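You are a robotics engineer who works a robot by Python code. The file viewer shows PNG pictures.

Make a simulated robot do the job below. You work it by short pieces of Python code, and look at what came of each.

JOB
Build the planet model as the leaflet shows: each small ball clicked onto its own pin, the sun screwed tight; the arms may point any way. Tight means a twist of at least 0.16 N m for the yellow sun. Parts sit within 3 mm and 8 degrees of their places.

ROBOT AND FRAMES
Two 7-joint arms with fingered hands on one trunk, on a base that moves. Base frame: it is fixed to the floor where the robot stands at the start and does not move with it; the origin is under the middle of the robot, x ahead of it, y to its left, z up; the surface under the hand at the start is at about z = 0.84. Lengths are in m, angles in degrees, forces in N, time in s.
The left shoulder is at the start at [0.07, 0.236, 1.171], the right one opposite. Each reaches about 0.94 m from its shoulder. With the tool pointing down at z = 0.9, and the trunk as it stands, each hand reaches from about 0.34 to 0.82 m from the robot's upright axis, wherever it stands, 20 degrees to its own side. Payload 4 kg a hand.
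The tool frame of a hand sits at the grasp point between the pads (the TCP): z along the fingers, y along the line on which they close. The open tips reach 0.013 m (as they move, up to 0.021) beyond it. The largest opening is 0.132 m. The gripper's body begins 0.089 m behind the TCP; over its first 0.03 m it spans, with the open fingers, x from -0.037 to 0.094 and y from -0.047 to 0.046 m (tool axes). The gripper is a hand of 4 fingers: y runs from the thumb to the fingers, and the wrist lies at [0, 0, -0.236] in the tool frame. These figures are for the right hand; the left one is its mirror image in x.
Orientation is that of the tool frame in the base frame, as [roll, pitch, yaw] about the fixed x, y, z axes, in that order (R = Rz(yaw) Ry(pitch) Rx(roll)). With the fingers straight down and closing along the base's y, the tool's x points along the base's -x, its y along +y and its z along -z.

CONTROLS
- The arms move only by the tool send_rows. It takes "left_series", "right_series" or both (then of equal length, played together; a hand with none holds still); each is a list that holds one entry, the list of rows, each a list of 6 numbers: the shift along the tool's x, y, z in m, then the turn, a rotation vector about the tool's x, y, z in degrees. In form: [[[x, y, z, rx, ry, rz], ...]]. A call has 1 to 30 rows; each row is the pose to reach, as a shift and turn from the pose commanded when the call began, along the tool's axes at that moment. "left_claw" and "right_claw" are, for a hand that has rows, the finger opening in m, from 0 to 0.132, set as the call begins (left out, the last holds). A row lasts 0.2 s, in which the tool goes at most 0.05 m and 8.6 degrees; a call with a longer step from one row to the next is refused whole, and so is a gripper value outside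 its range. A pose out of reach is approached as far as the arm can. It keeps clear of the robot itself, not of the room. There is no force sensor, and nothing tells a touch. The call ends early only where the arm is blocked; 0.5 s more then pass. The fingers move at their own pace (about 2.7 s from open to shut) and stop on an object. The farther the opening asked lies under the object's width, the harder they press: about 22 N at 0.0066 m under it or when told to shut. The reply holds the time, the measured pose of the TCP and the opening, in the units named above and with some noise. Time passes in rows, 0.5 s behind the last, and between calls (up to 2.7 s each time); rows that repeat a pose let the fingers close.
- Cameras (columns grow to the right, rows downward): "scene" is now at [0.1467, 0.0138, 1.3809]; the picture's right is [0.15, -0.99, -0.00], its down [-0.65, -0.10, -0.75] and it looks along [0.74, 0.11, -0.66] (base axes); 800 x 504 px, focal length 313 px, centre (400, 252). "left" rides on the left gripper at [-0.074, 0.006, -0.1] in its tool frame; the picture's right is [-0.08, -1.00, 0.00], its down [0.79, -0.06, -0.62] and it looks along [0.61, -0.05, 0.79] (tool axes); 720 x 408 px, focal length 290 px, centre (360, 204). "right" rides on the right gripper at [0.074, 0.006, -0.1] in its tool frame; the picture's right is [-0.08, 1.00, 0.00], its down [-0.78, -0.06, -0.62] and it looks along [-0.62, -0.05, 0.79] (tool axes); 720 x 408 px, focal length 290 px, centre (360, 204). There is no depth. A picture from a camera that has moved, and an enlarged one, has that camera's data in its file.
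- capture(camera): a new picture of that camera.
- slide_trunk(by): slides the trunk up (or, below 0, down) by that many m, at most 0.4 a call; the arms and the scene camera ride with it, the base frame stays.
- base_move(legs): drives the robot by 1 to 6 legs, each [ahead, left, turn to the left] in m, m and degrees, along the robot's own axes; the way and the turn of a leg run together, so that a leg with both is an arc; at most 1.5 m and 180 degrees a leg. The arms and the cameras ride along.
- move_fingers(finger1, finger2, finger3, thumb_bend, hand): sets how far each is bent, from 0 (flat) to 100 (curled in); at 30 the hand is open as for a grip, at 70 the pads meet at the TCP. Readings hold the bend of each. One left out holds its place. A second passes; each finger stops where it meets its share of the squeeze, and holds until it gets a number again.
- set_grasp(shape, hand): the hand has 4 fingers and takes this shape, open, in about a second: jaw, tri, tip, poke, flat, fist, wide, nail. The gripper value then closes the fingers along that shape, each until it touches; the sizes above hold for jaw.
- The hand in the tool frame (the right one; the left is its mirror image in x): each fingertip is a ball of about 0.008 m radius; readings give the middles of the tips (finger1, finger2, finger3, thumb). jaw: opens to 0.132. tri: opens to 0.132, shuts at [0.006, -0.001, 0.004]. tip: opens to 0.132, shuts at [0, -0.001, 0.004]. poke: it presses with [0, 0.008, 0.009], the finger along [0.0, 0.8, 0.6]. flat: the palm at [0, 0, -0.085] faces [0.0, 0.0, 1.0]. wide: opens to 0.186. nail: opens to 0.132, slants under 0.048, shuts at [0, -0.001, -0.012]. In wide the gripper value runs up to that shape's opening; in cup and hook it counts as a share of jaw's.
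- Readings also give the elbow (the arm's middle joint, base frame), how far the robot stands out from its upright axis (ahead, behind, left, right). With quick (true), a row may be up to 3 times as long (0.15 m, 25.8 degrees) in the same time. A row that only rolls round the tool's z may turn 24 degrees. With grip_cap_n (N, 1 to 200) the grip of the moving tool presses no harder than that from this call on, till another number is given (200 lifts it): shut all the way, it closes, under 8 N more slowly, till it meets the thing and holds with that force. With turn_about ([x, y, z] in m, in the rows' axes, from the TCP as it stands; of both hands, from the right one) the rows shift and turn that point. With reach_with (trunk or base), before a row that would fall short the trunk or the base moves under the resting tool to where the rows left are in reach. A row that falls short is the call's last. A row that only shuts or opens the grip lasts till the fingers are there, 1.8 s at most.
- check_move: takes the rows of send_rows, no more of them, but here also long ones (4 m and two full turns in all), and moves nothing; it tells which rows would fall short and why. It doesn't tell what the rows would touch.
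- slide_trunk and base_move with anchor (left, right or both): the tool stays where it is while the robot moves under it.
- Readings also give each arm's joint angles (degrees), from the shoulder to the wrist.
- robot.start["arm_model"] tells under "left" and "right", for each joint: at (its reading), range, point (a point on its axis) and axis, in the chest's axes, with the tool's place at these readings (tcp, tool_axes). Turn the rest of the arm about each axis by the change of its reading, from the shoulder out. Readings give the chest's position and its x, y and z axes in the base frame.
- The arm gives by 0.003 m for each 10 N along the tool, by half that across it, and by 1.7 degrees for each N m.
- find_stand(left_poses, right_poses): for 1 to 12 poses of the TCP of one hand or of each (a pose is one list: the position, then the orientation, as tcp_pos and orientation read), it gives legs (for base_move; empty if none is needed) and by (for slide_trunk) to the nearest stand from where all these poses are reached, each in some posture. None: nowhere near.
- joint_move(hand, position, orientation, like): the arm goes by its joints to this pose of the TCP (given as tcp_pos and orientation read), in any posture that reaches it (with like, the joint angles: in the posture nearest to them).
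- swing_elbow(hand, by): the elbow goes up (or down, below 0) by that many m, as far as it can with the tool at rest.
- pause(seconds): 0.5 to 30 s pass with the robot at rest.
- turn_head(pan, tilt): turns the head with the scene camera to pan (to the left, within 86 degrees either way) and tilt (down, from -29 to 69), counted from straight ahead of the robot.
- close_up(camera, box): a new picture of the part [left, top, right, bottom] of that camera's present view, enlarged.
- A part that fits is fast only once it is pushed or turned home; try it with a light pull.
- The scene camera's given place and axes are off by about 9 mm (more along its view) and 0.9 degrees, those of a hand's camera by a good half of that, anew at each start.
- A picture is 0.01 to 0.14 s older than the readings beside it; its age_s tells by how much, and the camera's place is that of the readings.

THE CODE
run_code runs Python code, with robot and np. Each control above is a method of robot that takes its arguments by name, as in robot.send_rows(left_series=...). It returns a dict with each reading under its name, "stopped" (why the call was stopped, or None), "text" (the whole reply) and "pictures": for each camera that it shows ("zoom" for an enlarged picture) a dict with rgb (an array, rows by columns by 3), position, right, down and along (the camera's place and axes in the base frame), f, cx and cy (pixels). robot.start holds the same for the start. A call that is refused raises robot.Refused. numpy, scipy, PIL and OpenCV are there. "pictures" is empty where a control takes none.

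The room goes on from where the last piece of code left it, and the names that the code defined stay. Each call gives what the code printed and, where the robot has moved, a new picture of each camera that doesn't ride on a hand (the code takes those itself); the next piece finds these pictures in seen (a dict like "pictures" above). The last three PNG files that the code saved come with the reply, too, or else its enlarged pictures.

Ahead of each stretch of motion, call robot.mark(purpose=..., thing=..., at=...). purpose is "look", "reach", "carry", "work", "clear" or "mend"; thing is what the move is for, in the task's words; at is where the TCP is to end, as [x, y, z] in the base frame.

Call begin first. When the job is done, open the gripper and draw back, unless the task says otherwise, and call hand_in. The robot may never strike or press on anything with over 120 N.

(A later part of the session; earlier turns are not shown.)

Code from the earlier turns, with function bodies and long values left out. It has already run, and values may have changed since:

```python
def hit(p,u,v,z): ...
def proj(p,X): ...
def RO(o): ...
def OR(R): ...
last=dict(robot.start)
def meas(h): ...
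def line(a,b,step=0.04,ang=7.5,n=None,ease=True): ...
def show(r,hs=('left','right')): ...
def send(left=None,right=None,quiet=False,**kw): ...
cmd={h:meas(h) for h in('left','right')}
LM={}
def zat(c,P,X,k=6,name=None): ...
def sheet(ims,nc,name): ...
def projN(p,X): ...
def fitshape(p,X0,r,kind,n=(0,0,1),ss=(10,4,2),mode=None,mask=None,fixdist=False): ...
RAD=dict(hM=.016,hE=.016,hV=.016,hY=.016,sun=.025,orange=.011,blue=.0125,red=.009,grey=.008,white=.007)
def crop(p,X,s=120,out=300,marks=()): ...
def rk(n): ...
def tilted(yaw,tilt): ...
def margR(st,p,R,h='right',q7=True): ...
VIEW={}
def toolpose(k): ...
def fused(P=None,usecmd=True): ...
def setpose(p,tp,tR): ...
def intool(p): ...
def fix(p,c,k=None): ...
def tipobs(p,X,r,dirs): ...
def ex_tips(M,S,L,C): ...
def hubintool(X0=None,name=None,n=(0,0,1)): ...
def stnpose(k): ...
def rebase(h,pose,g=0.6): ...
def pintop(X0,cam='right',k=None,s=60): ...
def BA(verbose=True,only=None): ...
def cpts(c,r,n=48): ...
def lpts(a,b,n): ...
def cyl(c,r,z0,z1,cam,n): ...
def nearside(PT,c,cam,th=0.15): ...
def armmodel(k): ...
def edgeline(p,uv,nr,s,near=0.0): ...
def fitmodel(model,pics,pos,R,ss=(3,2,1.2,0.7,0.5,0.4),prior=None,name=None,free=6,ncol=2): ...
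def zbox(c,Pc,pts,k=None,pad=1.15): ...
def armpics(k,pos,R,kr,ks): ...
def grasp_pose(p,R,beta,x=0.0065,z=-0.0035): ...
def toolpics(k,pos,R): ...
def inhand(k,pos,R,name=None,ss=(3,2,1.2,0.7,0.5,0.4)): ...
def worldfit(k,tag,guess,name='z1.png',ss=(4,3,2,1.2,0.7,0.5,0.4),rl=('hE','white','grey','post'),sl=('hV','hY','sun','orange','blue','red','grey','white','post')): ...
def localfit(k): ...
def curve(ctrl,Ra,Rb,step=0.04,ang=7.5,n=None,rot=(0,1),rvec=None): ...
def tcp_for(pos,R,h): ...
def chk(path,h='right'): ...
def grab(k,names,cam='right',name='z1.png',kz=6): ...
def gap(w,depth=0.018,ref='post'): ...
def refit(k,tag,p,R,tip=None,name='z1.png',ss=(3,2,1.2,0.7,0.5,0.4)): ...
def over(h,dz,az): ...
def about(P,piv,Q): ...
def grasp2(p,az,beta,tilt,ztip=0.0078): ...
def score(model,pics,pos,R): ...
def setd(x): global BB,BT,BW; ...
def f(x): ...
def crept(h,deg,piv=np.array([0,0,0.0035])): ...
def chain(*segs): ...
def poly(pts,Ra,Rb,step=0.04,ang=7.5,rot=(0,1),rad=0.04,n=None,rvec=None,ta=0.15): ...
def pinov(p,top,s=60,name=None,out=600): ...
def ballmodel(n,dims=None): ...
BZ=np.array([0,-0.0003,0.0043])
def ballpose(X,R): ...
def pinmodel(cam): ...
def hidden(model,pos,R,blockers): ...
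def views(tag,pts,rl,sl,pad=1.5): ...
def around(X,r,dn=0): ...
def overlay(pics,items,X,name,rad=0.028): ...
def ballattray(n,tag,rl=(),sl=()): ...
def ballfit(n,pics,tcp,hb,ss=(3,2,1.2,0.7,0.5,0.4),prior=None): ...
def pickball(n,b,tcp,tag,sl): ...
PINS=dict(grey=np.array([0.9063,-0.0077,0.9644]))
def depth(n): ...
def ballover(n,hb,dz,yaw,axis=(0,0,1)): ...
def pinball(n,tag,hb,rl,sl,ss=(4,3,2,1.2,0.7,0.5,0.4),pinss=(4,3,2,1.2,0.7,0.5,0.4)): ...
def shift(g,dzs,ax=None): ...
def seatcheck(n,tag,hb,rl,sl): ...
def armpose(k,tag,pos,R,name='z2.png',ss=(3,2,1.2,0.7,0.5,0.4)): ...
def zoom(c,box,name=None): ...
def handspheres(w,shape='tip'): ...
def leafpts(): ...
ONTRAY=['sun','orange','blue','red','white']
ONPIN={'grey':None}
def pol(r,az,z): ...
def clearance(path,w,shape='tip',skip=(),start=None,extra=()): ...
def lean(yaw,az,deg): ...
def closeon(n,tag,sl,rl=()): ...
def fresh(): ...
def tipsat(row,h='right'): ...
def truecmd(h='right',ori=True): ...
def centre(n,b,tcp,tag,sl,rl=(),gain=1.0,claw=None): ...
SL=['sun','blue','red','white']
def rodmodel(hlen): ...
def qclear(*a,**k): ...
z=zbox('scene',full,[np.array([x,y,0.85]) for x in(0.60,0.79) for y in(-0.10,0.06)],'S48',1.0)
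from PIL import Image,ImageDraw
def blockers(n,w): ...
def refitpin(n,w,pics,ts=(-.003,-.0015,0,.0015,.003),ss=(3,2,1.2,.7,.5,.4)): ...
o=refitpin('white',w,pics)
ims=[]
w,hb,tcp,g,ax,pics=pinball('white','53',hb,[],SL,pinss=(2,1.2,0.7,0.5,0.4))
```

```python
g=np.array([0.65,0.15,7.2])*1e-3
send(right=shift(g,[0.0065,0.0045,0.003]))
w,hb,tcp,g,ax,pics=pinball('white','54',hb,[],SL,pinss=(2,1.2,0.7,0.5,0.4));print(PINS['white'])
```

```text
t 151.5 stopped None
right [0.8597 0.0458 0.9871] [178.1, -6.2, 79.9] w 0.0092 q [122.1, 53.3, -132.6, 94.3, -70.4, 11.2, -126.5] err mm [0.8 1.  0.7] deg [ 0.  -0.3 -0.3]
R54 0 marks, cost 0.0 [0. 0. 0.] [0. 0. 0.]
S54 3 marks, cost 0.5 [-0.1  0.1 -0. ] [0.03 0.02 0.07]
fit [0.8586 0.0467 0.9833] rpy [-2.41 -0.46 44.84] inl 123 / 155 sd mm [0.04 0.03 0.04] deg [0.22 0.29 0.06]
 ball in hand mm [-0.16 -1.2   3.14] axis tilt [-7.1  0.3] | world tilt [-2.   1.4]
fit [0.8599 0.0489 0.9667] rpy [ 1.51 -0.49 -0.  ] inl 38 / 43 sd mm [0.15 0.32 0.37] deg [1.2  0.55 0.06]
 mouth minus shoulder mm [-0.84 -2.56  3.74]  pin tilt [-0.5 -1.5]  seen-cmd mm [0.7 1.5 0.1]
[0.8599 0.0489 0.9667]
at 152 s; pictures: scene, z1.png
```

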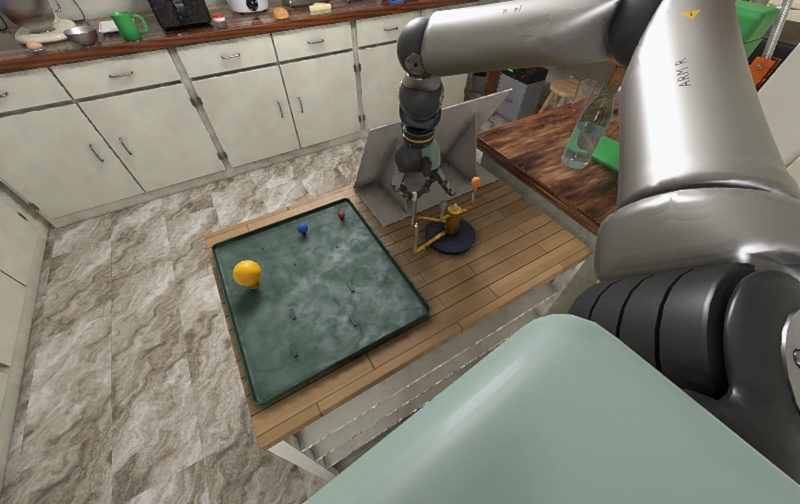

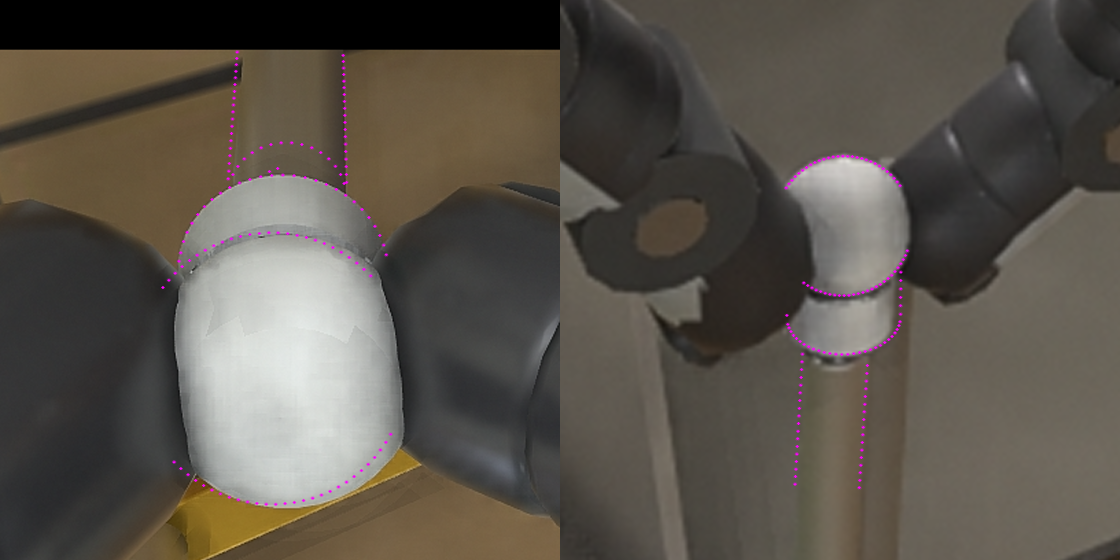

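```python
PINS['white']=np.array([0.8587,0.0473,0.9672])
hb=(np.array([-0.0001,-0.00045,0.0026]),hb0w) if 'hb0w' in globals() else (np.array([-0.0001,-0.00045,0.0026]),(cmd['right'][1].inv()*RO([1.18,0.76,44.77])))
c0=cmd['right'];robot.mark(purpose='work',thing='white ball',at=[0.859,0.046,0.984])
cs=(c0[0]+[0,0.0003,-0.003],c0[1])
send(right=[(cs[0]+[0,0,d],cs[1]) for d in(0.001,-0.001,-0.0025,-0.0037)])
w,hb2,tcp=seatcheck('white','55',hb,[],SL)
```

```text
t 152.6 stopped None
right [0.8591 0.0453 0.9809] [178.2, -6.2, 80.0] w 0.0092 q [121.5, 53.3, -132.6, 94.3, -69.8, 10.7, -126.4] err mm [0.2 0.2 1.2] deg [ 0.1 -0.2 -0.2]
R55 0 marks, cost 0.0 [0. 0. 0.] [0. 0. 0.]
S55 3 marks, cost 0.5 [-0.1  0.1 -0. ] [0.03 0.02 0.07]
fit [0.8579 0.0462 0.9794] rpy [ 0.28  0.46 44.57] inl 125 / 162 sd mm [0.03 0.03 0.04] deg [0.19 0.24 0.06]
 ball in hand mm [ 0.31 -0.53  1.88] axis tilt [-6.4 -2.3] | world tilt [0.5 0.1]
 mouth minus earlier shoulder mm [-0.95 -1.08 -0.71]  seen-cmd mm [-0.6  0.5  1.6]
at 153 s; pictures: scene, z1.png
```

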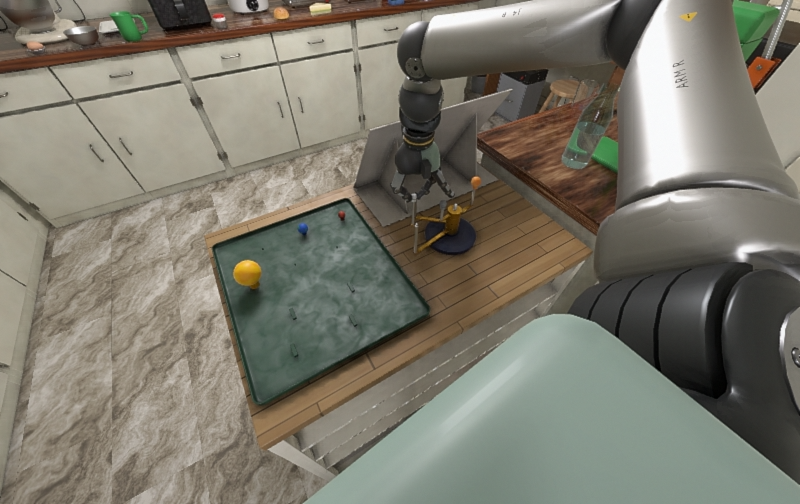

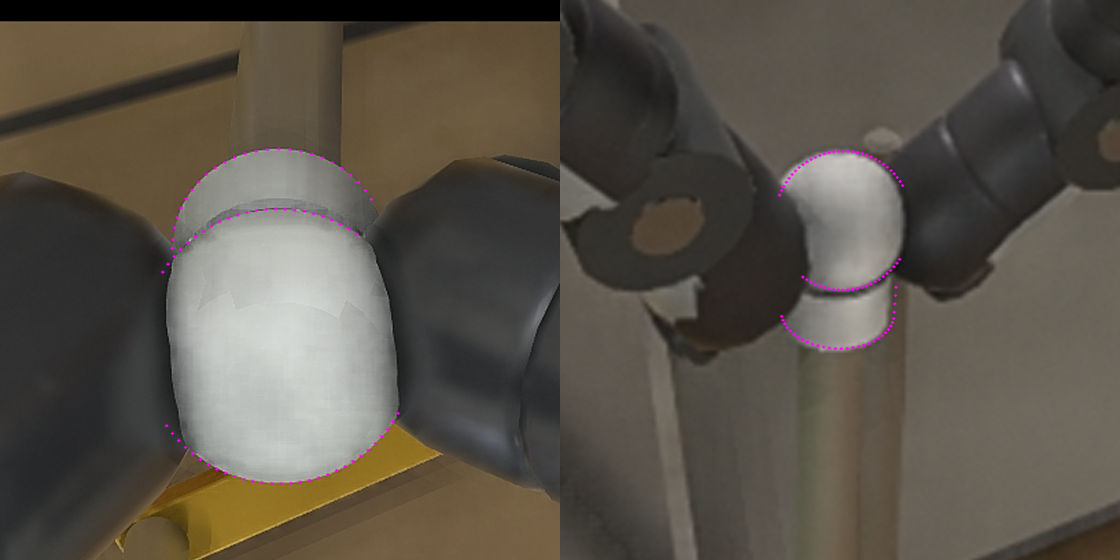

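```python
def ballseen(n,X,tag):
    full=fix(VIEW[tag]['full'],'scene',tag);p=fix(zat('scene',full,X,6),'scene',tag)
    o=fitshape(p,X,RAD[n],'s',ss=(12,5,2),fixdist=True);d=np.array(o['uv'])-proj(p,X);s=np.linalg.norm(X-p['position'])/p['f']*1e3
    print(n,'off the expected place, mm right/down',np.round(d*s,2),o['n']);return d*s
XO=PINS['orange']+[0,0,depth('orange')]
ballseen('orange',XO,'S55')
send(right=[(cs[0]+[0,0,-0.0054],cs[1])])
w,hb2,tcp=seatcheck('white','56',hb2,[],SL)
ballseen('orange',XO,'S56')
```

```text
orange off the expected place, mm right/down [-0.88 -0.79] 116
t 153.1 stopped None
right [0.8573 0.0453 0.9807] [178.3, -6.2, 80.0] w 0.0092 q [121.3, 53.3, -132.6, 94.2, -69.7, 10.7, -126.4] err mm [-1.6  0.2  2.7] deg [ 0.1 -0.1 -0.2]
R56 0 marks, cost 0.0 [0. 0. 0.] [0. 0. 0.]
S56 3 marks, cost 0.5 [-0.1  0.1 -0. ] [0.03 0.02 0.07]
fit [0.8574 0.0468 0.9787] rpy [ 0.03  0.48 44.56] inl 115 / 157 sd mm [0.03 0.03 0.04] deg [0.19 0.23 0.06]
 ball in hand mm [ 0.22 -0.62  1.93] axis tilt [-6.5 -2. ] | world tilt [0.4 0.3]
 mouth minus earlier shoulder mm [-1.38 -0.56 -1.44]  seen-cmd mm [-1.   1.2  2.6]
orange off the expected place, mm right/down [-1.63 -1.3 ] 115
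at 153 s; pictures: scene, z1.png
```

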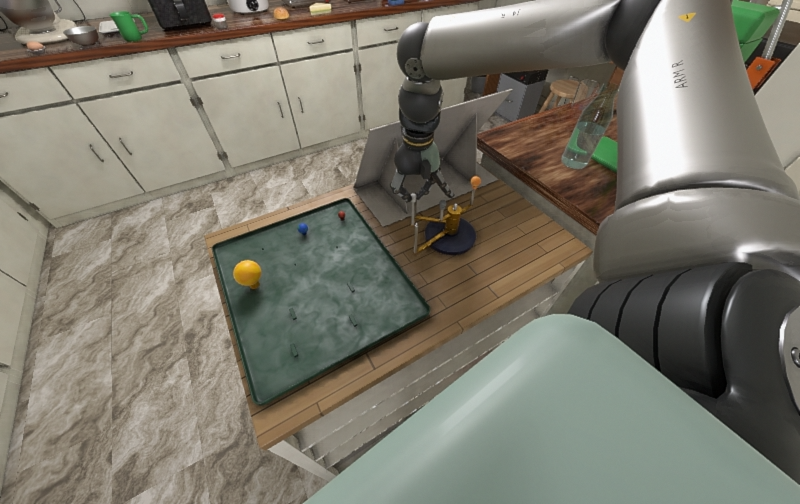

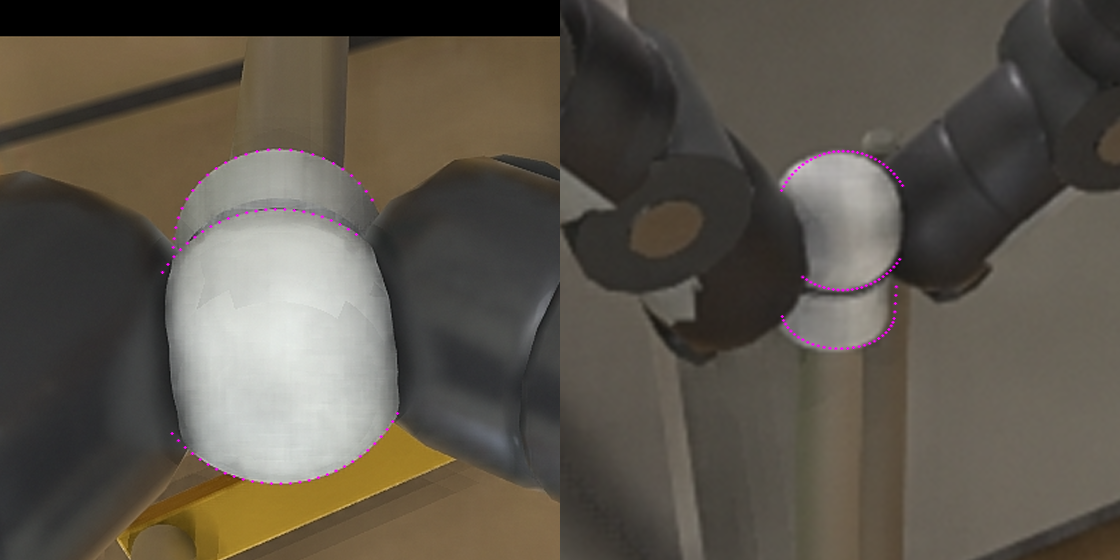

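```python
send(right=[(cs[0]+[0,0,d],cs[1]) for d in(-0.002,0.001,0.0035)])
w,hb2,tcp=seatcheck('white','57',hb2,[],SL)
ballseen('orange',XO,'S57')
```

```text
t 153.9 stopped None
right [0.8604 0.0443 0.9864] [178.1, -6.0, 79.9] w 0.0091 q [122.0, 53.4, -132.4, 94.3, -70.6, 11.0, -126.6] err mm [ 1.5 -0.8 -0.5] deg [-0.2 -0.2 -0.3]
R57 0 marks, cost 0.0 [0. 0. 0.] [0. 0. 0.]
S57 3 marks, cost 0.5 [-0.1  0.1 -0. ] [0.03 0.02 0.08]
fit [0.8602 0.0453 0.983 ] rpy [ 0.99 -0.01 44.48] inl 129 / 169 sd mm [0.03 0.03 0.04] deg [0.19 0.22 0.06]
 ball in hand mm [-0.23 -0.49  2.92] axis tilt [-5.5 -2.7] | world tilt [ 0.7 -0.7]
 mouth minus earlier shoulder mm [ 1.34 -1.82  2.94]  seen-cmd mm [ 1.7  0.1 -0.9]
orange off the expected place, mm right/down [1.73 0.94] 114
at 154 s; pictures: scene, z1.png
```

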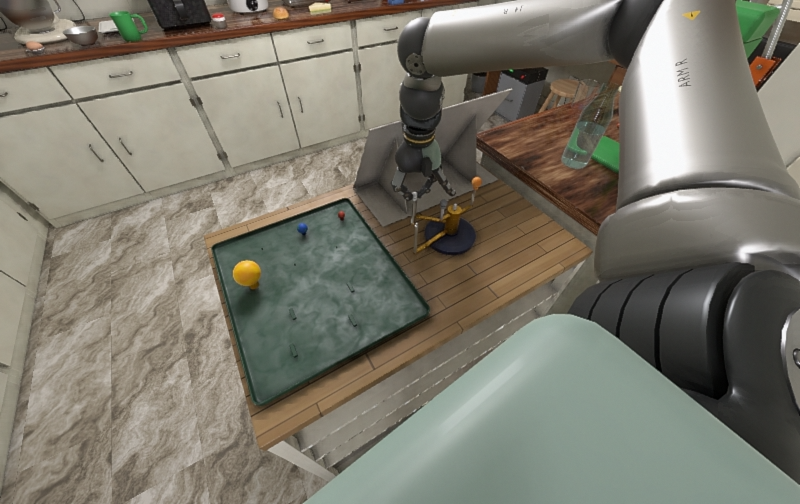

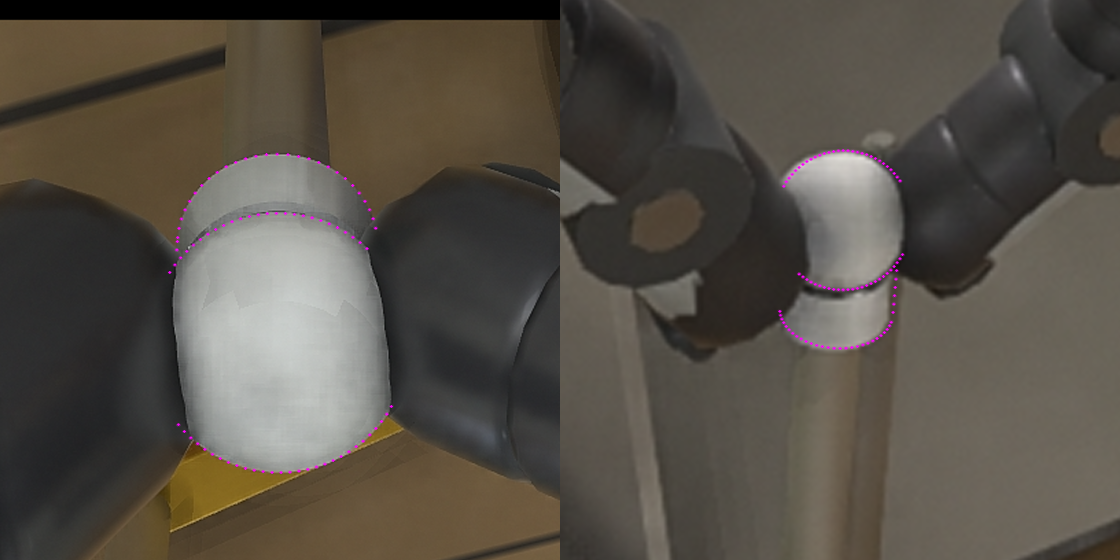

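```python
robot.mark(purpose='clear',thing='white ball',at=[0.859,0.046,1.03])
send(right=[(cs[0]+[0,0,0.0002],cs[1])],quiet=True)
send(right=[cmd['right']],right_claw=0.032)
ONPIN['white']=1
print('peg',hit(z,213,57,0.8456))
for yaw in(55,60,65,70,75):
  for t in(8,12,15):
    Rn=lean(yaw,yaw+180,t);P=ballover('blue',(BZ,Rn.inv()),-0.003,Rn);print(yaw,t,qclear([P],2*RAD['blue']+.014,start=(P[0]+[0,0,.05],P[1]),skip=('pin blue','blue'))[1])
```

```text
t 156.3 stopped None
right [0.8576 0.044  0.9831] [178.1, -6.1, 79.9] w 0.0335 q [121.7, 53.4, -132.4, 94.3, -70.3, 10.9, -126.5] err mm [-1.3 -1.1 -0.5] deg [-0.1 -0.3 -0.3]
peg [0.6671 0.1034 0.8456]
55 8 {'grey': (8, 0, 14), 'leaflet': (14, 0, 0), 'pin grey': (16, 0, 14), 'white': (21, 0, 6), 'post': (26, 0, 14)}
55 12 {'grey': (9, 0, 14), 'pin grey': (16, 0, 14), 'leaflet': (21, 0, 0), 'white': (21, 0, 6), 'post': (24, 0, 14)}
55 15 {'grey': (9, 0, 14), 'pin grey': (15, 0, 14), 'white': (21, 0, 6), 'post': (24, 0, 14), 'leaflet': (26, 0, 0)}
60 8 {'leaflet': (10, 0, 0), 'grey': (15, 0, 14), 'white': (19, 0, 6), 'pin grey': (22, 0, 14), 'post': (24, 0, 14)}
60 12 {'grey': (15, 0, 14), 'leaflet': (18, 0, 0), 'white': (19, 0, 6), 'pin grey': (22, 0, 14), 'post': (23, 0, 14)}
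60 15 {'grey': (15, 0, 17), 'white': (19, 0, 6), 'post': (22, 0, 14), 'pin grey': (22, 0, 14), 'leaflet': (23, 0, 0)}
65 8 {'leaflet': (8, 0, 0), 'white': (17, 0, 6), 'grey': (22, 0, 14), 'pin white': (23, 0, 6), 'post': (24, 0, 14)}
65 12 {'leaflet': (15, 0, 0), 'white': (17, 0, 6), 'grey': (22, 0, 17), 'post': (22, 0, 14), 'pin white': (23, 0, 6)}
65 15 {'white': (17, 0, 6), 'grey': (20, 0, 17), 'leaflet': (21, 0, 0), 'post': (21, 0, 14), 'pin white': (23, 0, 6)}
70 8 {'leaflet': (5, 0, 0), 'white': (15, 0, 6), 'pin white': (21, 0, 6), 'post': (25, 0, 14), 'grey': (29, 0, 14)}
70 12 {'leaflet': (13, 0, 0), 'white': (15, 0, 6), 'pin white': (21, 0, 6), 'post': (24, 0, 14), 'grey': (28, 0, 17)}
70 15 {'white': (15, 0, 6), 'leaflet': (19, 0, 0), 'pin white': (21, 0, 6), 'post': (23, 0, 14), 'grey': (26, 0, 17)}
75 8 {'leaflet': (3, 0, 0), 'white': (13, 0, 6), 'pin white': (19, 0, 6), 'orange': (26, 0, 15), 'post': (28, 0, 14)}
75 12 {'leaflet': (11, 0, 0), 'white': (13, 0, 6), 'pin white': (19, 0, 6), 'orange': (26, 0, 15), 'post': (27, 0, 14)}
75 15 {'white': (13, 0, 6), 'leaflet': (17, 0, 0), 'pin white': (19, 0, 6), 'post': (26, 0, 14), 'orange': (26, 0, 15)}
at 156 s; pictures: scene
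```

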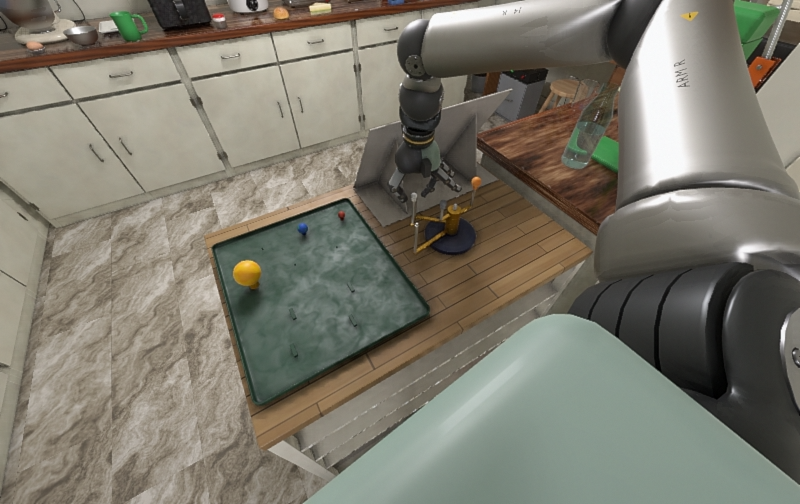

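```python
pics=views('58',around(PINS['blue'],.012,.016)+around(PINS['white']+[0,0,.013],.008),[],SL,1.15)
XW=PINS['white']+[0,0,depth('white')]
overlay(pics,[(pinmodel,PINS['blue'],RO([0,0,0])),(ballmodel('white'),XW,RO([0,0,0]))],PINS['blue']+[0,0,.003],'z1.png',rad=0.03)
for k,p in enumerate(pics): Image.fromarray(p['rgb']).save(f'z{k+2}.png')
```

```text
R58 0 marks, cost 0.0 [0. 0. 0.] [0. 0. 0.]
S58 3 marks, cost 0.5 [-0.1  0.1 -0. ] [0.03 0.02 0.07]
at 156 s; pictures: z1.png, z2.png, z3.png
```

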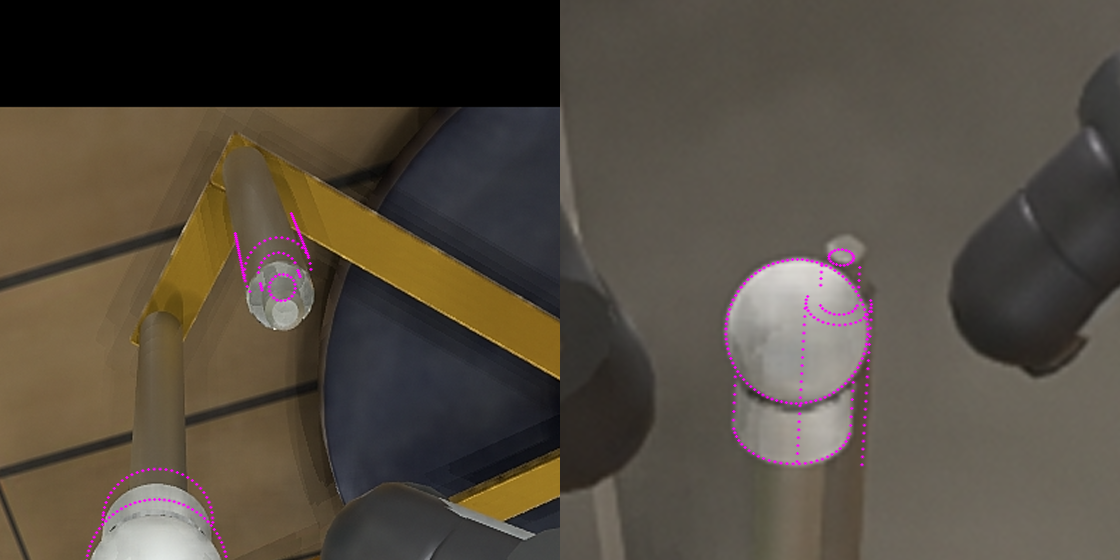

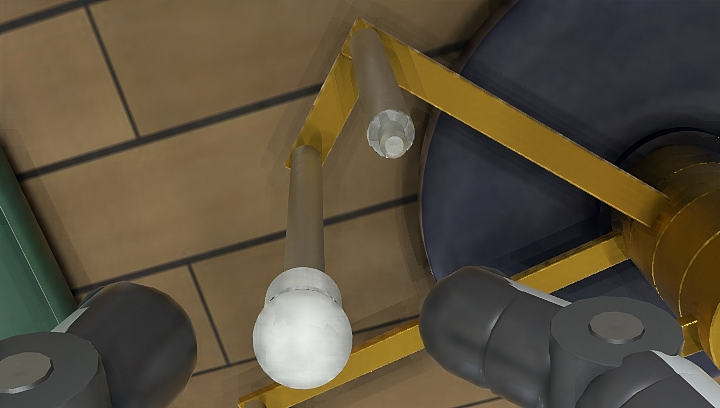

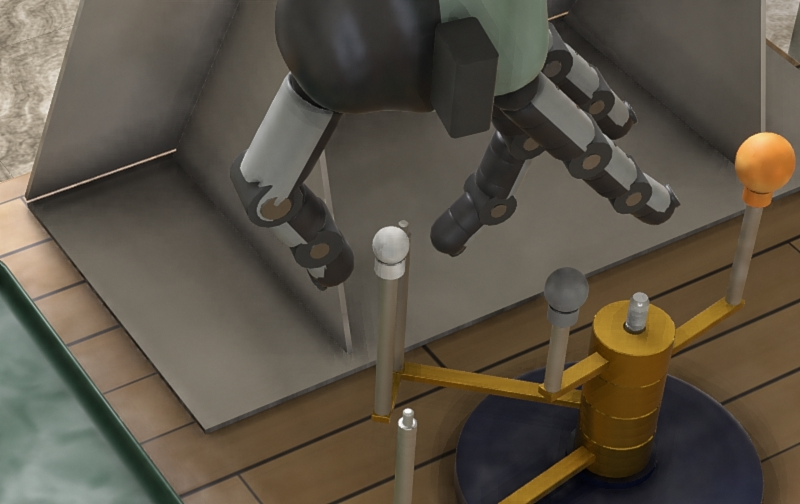

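```python
bl=[(XW,RAD['white']+.0005)]+[(XW-[0,0,d],.0065) for d in(.006,.009,.012)]+[(XW-[0,0,d],.004) for d in np.arange(.014,.05,.003)]
pos=PINS['blue']+[-0.0005,-0.002,0.0025];R=RO([0,0,0])
pos,R=fitmodel(hidden(pinmodel,pos,R,bl),pics,pos,R,ss=(1.5,1.2,.7,.5,.4),prior=[.005,.005,.003,.015,.015,.001]);PINS['blue']=pos
pw,Rw_=fitmodel(ballmodel('white'),pics,XW+[-.0005,-.001,.0005],RO([0,0,0]),ss=(2,1.2,.7,.5,.4),prior=[.005,.005,.003,.03,.03,.001])
overlay(pics,[(pinmodel,pos,R),(ballmodel('white'),pw,Rw_)],(pos+pw)/2,'z1.png',rad=0.03)
PINS['white']=pw-[0,0,depth('white')];print(PINS)
truecmd()
c=cmd['right']
Rw=lean(55,235,12);Pw=ballpose(LM['blue'],Rw)[0];print(Pw)
path=poly([c[0],c[0]+[-0.002,-0.006,0.055],[0.76,0.03,1.04],Pw+[0.01,-0.02,0.10],Pw+[0,0,0.012]],c[1],Rw,rot=(0.1,0.7),rad=0.05)
cl=clearance(path,0.034);clearance(path,0.046);chk(path)
```

```text
fit [0.8771 0.0666 0.9647] rpy [0.55 0.16 0.  ] inl 116 / 129 sd mm [0.01 0.03 0.09] deg [0.29 0.11 0.06]
fit [0.8583 0.0463 0.9811] rpy [-1.08  0.26 -0.  ] inl 225 / 248 sd mm [0.02 0.02 0.03] deg [0.19 0.17 0.06]
{'grey': array([ 0.9052, -0.0072,  0.9632]), 'orange': array([1.017 , 0.0156, 0.9642]), 'blue': array([0.8771, 0.0666, 0.9647]), 'white': array([0.8583, 0.0463, 0.9682]), 'red': array([ 0.8204, -0.0277,  0.9595])}
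true cmd minus tracked mm [ 0.1 -0.2 -0.1] deg [ 0.   -0.01  0.01]
[0.6105 0.1911 0.8701]
clear mm (row, sphere): {'blue': (5, 12, 10), 'white': (8, 0, 6), 'grey': (13, 0, 14), 'pin white': (15, 0, 6), 'pin blue': (19, 0, 10)}
clear mm (row, sphere): {'blue': (11, 12, 10), 'grey': (13, 0, 14), 'white': (14, 0, 6), 'leaflet': (19, 0, 0), 'pin white': (21, 0, 6)}
13 rows: every row is in reach
at 156 s; pictures: scene, z1.png
```

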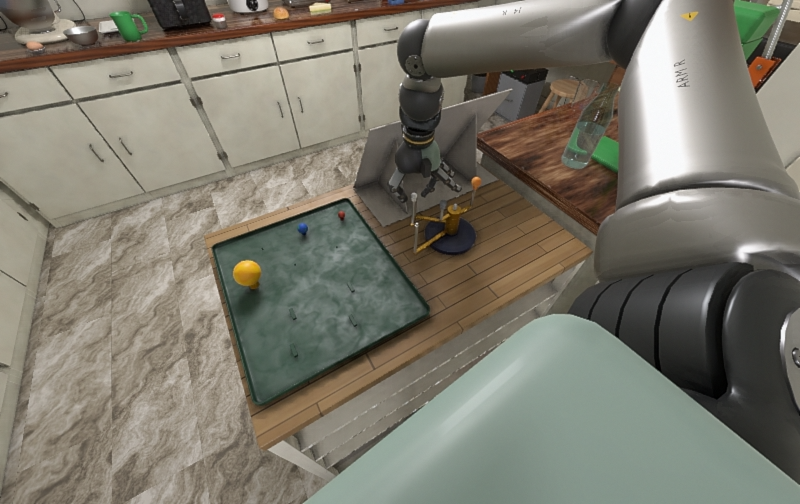

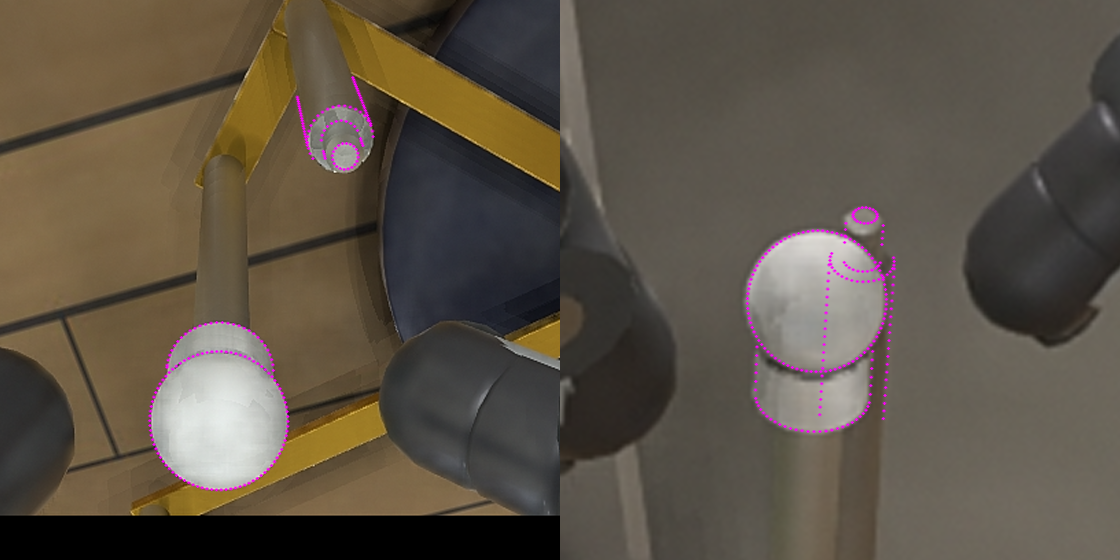

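```python
robot.mark(purpose='reach',thing='blue ball',at=list(np.round(Pw,3)))
send(right=path,right_claw=0.047)
b,tcp=ballattray('blue','59',sl=SL)
```

```text
t 160.1 stopped None
right [0.6108 0.1914 0.883 ] [179.9, -12.2, 55.4] w 0.0477 q [93.6, 3.8, -128.8, 41.2, -63.7, 18.4, -95.5] err mm [0.3 0.3 0.9] deg [ 0.1 -0.2  0.4]
R59 1 marks, cost 0.6 [-0.4  0.1  0.1] [0. 0. 0.]
S59 1 marks, cost 0.3 [-0.1  0.   0.1] [0.03 0.04 0.03]
blue in tool mm [-4.36  0.57 15.98] fit 120
at 160 s; pictures: scene, z1.png
```

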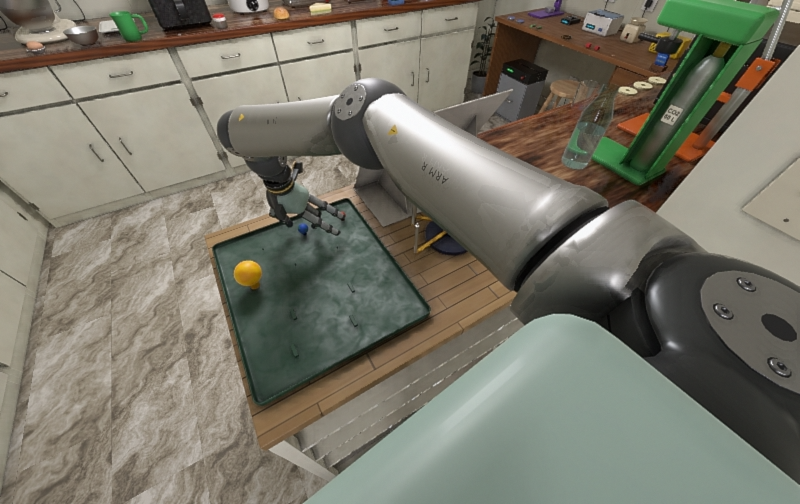

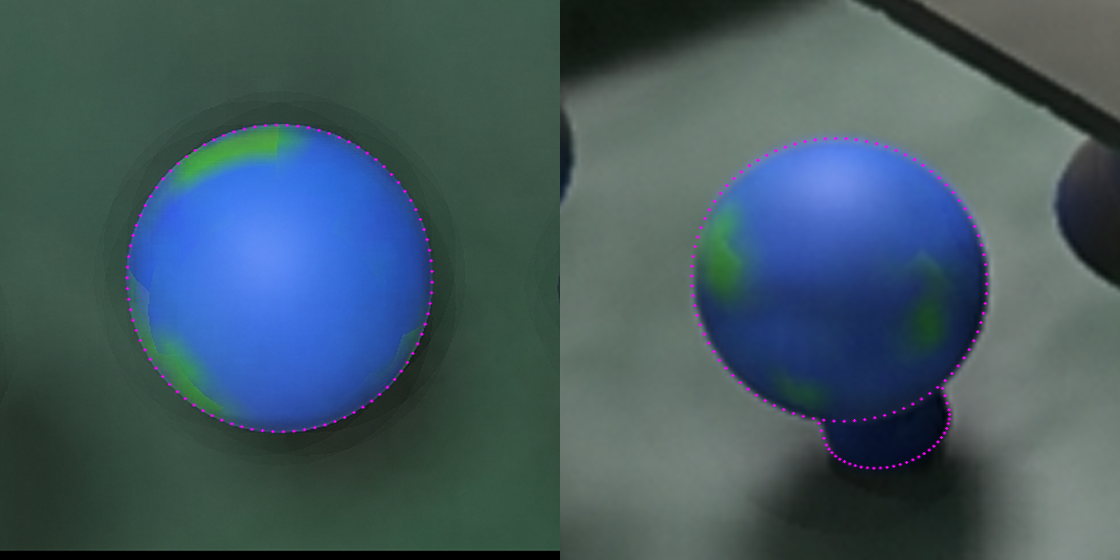

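```python
b,tcp=centre('blue',b+np.array([0.0002,0.0003,0.0002]),tcp,'60',SL,claw=0.035)
show(last,('right',));print(last['right_fingertips'])
```

```text
R60 1 marks, cost 1.5 [-0.4  0.7 -0. ] [0. 0. 0.]
S60 2 marks, cost 0.4 [-0.1  0.1  0. ] [0.04 0.02 0.06]
blue in tool mm [0.32 0.11 4.57] fit 92
t 160.8 stopped None
right [0.6103 0.1895 0.8709] [179.8, -12.2, 55.4] w 0.0387 q [92.5, 3.7, -128.9, 41.0, -62.9, 17.7, -95.1] err mm [-0.2  0.3  1.3] deg [ 0.1 -0.3  0.4]
[[0.023, 0.102, -0.0121], [0.0002, 0.0253, 0.0048], [-0.0226, 0.1008, -0.0106], [0.0009, -0.0286, 0.0028]]
at 161 s; pictures: scene, z1.png
```

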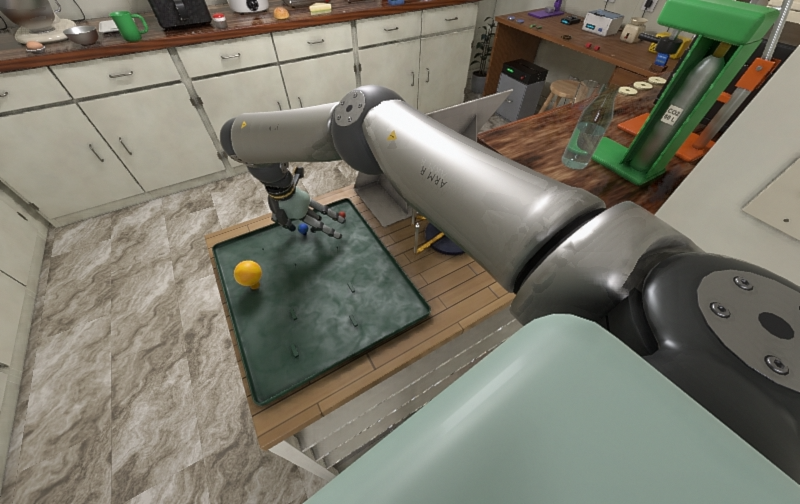

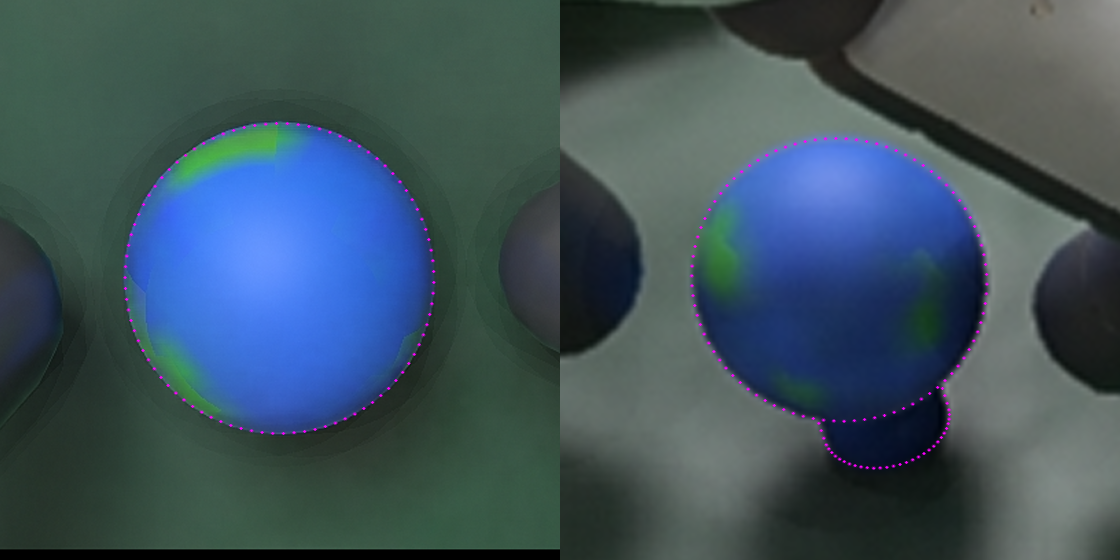

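```python
w,hb,tcp=closeon('blue','61',SL)
```

```text
t 162.3 stopped None
right [0.6101 0.1893 0.8707] [179.8, -12.1, 55.4] w 0.023 q [92.5, 3.8, -128.8, 41.1, -62.9, 17.7, -95.1] err mm [-0.4  0.1  1.1] deg [-0.  -0.2  0.4]
[[0.0228, 0.0919, -0.004], [-0.0002, 0.0174, 0.005], [-0.0233, 0.0883, -0.0009], [0.0004, -0.0197, 0.0027]] [11.0, 64.0, 14.0, 63.0]
R61 0 marks, cost 0.0 [0. 0. 0.] [0. 0. 0.]
S61 2 marks, cost 0.5 [-0.1  0.1 -0. ] [0.04 0.02 0.07]
fit [0.6113 0.1917 0.8676] rpy [-0.56  0.27  0.  ] inl 157 / 168 sd mm [0.02 0.02 0.05] deg [0.43 0.25 0.06]
 ball in hand mm [1.45 0.13 2.97] axis tilt [-12.6  -0.1] | world tilt [0.3 0.6]
at 162 s; pictures: scene, z1.png
```

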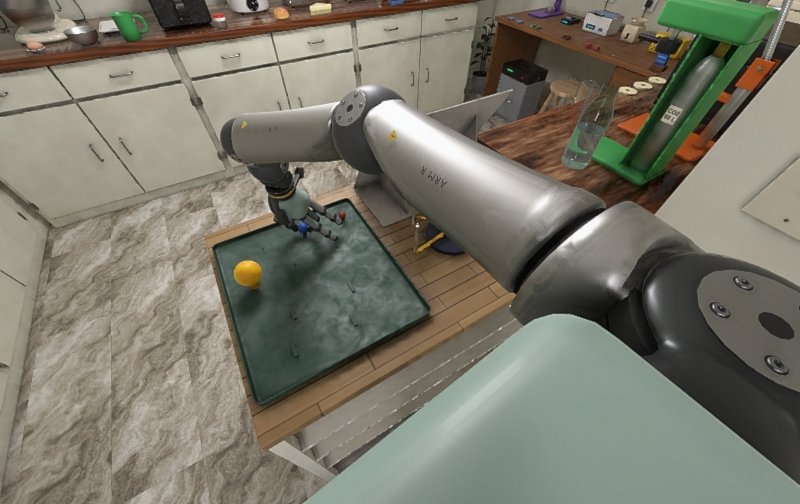

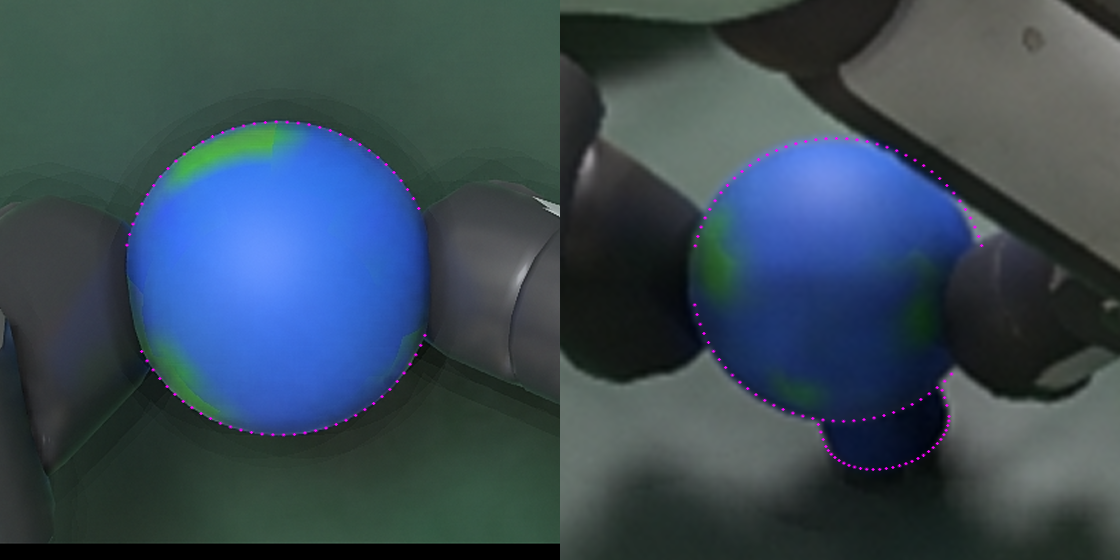

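```python
ONTRAY.remove('blue');SL.remove('blue')
c=cmd['right'];hb=(np.array([0.0007,0.0001,0.0036]),hb[1])
P=ballover('blue',hb,0.013,lean(62,242,12));print(P[0],OR(P[1]))
up=[(c[0]+[0,0,d],c[1]) for d in(0.004,0.012)]
path=up+poly([up[-1][0],c[0]+[0,-0.005,0.07],[0.76,0.055,1.03],P[0]+[-0.003,-0.003,0.035],P[0]],c[1],P[1],rot=(0.1,0.8),rad=0.05,ta=0.12)
cl=clearance(path,0.024)
# the held ball against the white one
X=np.array([p+R.apply(hb[0]) for a,b_ in zip(path,path[1:]) for p,R in line(a,b_,n=8,ease=False)]);XW=PINS['white']+[0,0,depth('white')]
dw=min(np.linalg.norm(X-XW,axis=1).min()-RAD['blue'],np.linalg.norm(X-[0,0,.016]-XW,axis=1).min()-.0072)-RAD['white'];print('ball to white mm',dw*1e3)
if chk(path) and cl>0.006 and dw>0.005:
    robot.mark(purpose='carry',thing='blue ball',at=list(np.round(P[0],3)))
    send(right=path)
    PB=PINS['blue'].copy()
    tp,tR=meas('right');pics=views('62',around(tp+tR.apply(hb[0]),RAD['blue']+.004)+around(PB,.006,.016)+around(XW,.008),[],SL,1.15);tcp=stnpose('R62')
    w,hb,m=ballfit('blue',pics,tcp,hb,ss=(4,3,2,1.2,.7,.5,.4))
    overlay(pics,[(m,*w),(pinmodel,PB,RO([0,0,0])),(ballmodel('white'),XW,RO([0,0,0]))],(w[0]+PB)/2,'z1.png',rad=0.035)
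```

```text
[0.8763 0.0653 1.0014] [179.8598 -12.7536  62.0301]
clear mm (row, sphere): {'white': (17, 13, 6), 'grey': (19, 13, 14), 'leaflet': (22, 13, 0), 'pin blue': (25, 13, 10), 'red': (27, 0, 20)}
ball to white mm 11.860515452610253
14 rows: every row is in reach
t 166.4 stopped None
right [0.8738 0.0663 1.002 ] [179.9, -12.7, 61.9] w 0.0227 q [121.7, 55.1, -129.1, 94.5, -72.0, 4.4, -109.6] err mm [-2.5  1.   0.6] deg [-0.   0.1 -0.1]
R62 0 marks, cost 0.0 [0. 0. 0.] [0. 0. 0.]
S62 2 marks, cost 0.5 [-0.1  0.1 -0. ] [0.03 0.02 0.07]
fit [0.8758 0.0695 0.999 ] rpy [ 0.14 -1.95  6.63] inl 174 / 177 sd mm [0.02 0.02 0.04] deg [0.38 0.29 0.06]
 ball in hand mm [ 1.91 -0.01  3.54] axis tilt [-11.4   1.4] | world tilt [-1.9 -0.4]
at 166 s; pictures: scene, z1.png
```

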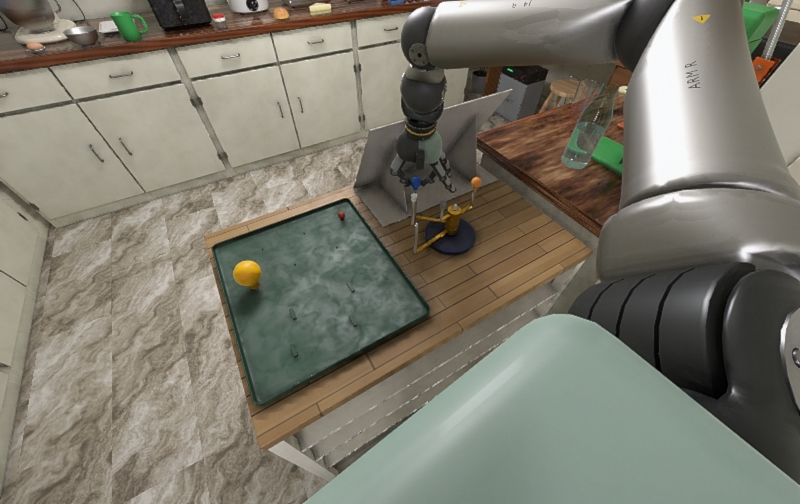

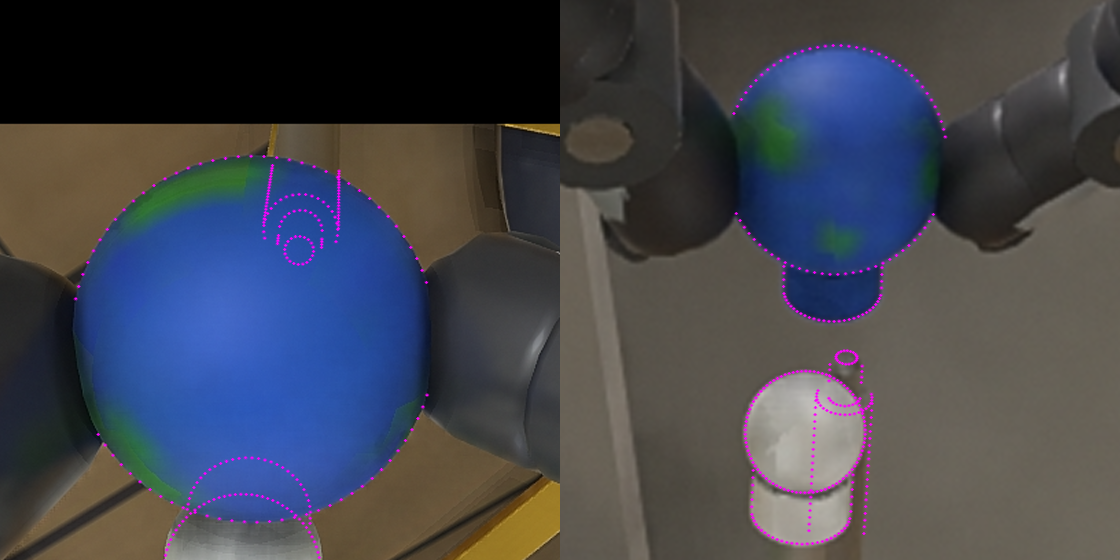

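```python
def tieblue(tag,hb,ss=(3,2,1.2,.7,.5,.4)):
    tp,tR=meas('right');pics=views(tag,around(tp+tR.apply(hb[0]),RAD['blue']+.004)+around(PB,.006,.016)+around(XW,.010),[],SL,1.15);tcp=stnpose('R'+tag)
    w,h,m=ballfit('blue',pics,tcp,hb,ss=ss);mouth=w[0]+w[1].apply([0,0,-depth('blue')]);I=RO([0,0,0])
    mw=hidden(ballmodel('white'),XW,I,[(w[0],RAD['blue']+.0005)])
    pw,Rw_=fitmodel(mw,pics,XW,I,ss=(2,1.2,.7,.5,.4),prior=[.005,.005,.003,.02,.02,.001]);pb=PB+pw-XW
    overlay(pics,[(m,*w),(pinmodel,pb,I),(mw,pw,Rw_)],(w[0]+pb)/2+(XW-PB)*[.3,.3,0],'z1.png',rad=0.04)
    print('white moved mm',np.round((pw-XW)*1e3,2),'mouth minus shoulder mm',np.round((mouth-pb)*1e3,2),'centre over shoulder',np.round((w[0]-pb)*1e3,2),' seen-cmd mm',np.round((tcp[0]-cmd['right'][0])*1e3,1));return w,h,tcp,mouth-pb,pics
w,hb,tcp,g,pics=tieblue('62',hb)
```

```text
R62 0 marks, cost 0.0 [0. 0. 0.] [0. 0. 0.]
S62 2 marks, cost 0.5 [-0.1  0.1 -0. ] [0.03 0.02 0.07]
fit [0.8758 0.0695 0.999 ] rpy [ 0.11 -2.02  6.63] inl 174 / 177 sd mm [0.02 0.02 0.04] deg [0.38 0.29 0.06]
 ball in hand mm [ 1.9  -0.01  3.55] axis tilt [-11.4   1.5] | world tilt [-2.  -0.3]
fit [0.8588 0.047  0.9802] rpy [-0.38  1.31 -0.  ] inl 189 / 195 sd mm [0.02 0.02 0.04] deg [0.63 0.49 0.06]
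white moved mm [ 0.56  0.79 -0.95] mouth minus shoulder mm [-1.16  2.25 14.93] centre over shoulder [-1.87  2.12 35.29]  seen-cmd mm [-1.7  1.8  0.7]
at 166 s; pictures: z1.png
```

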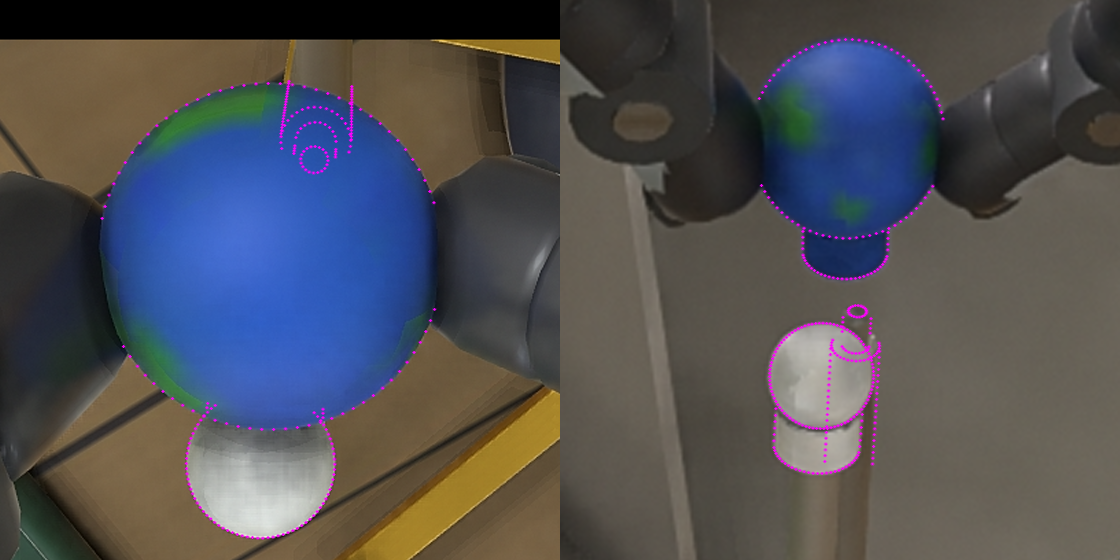

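```python
send(right=shift(g*[0.2,1,1],[0.012,0.0095,0.0078]))
w,hb,tcp,g,pics=tieblue('63',hb)
```

```text
t 167.8 stopped None
right [0.8759 0.0631 0.9944] [179.9, -12.7, 61.9] w 0.0227 q [121.0, 55.7, -129.3, 95.1, -71.2, 3.6, -109.6] err mm [-0.6  0.   0.1] deg [-0.   0.1 -0.1]
R63 0 marks, cost 0.0 [0. 0. 0.] [0. 0. 0.]
S63 2 marks, cost 0.5 [-0.1  0.1 -0. ] [0.03 0.02 0.07]
fit [0.8771 0.0656 0.9913] rpy [ 2.64 -2.21  6.48] inl 143 / 173 sd mm [0.02 0.02 0.04] deg [0.39 0.33 0.06]
 ball in hand mm [ 2.02 -0.    3.37] axis tilt [-9.2  0.2] | world tilt [-1.9 -2.9]
fit [0.8585 0.0458 0.9812] rpy [1.05 3.23 0.04] inl 157 / 201 sd mm [0.02 0.02 0.04] deg [0.51 0.48 0.06]
white moved mm [ 0.26 -0.46  0.11] mouth minus shoulder mm [0.49 0.52 6.18] centre over shoulder [-0.18 -0.5  26.52]  seen-cmd mm [-0.6  0.2 -0.1]
at 168 s; pictures: scene, z1.png
```

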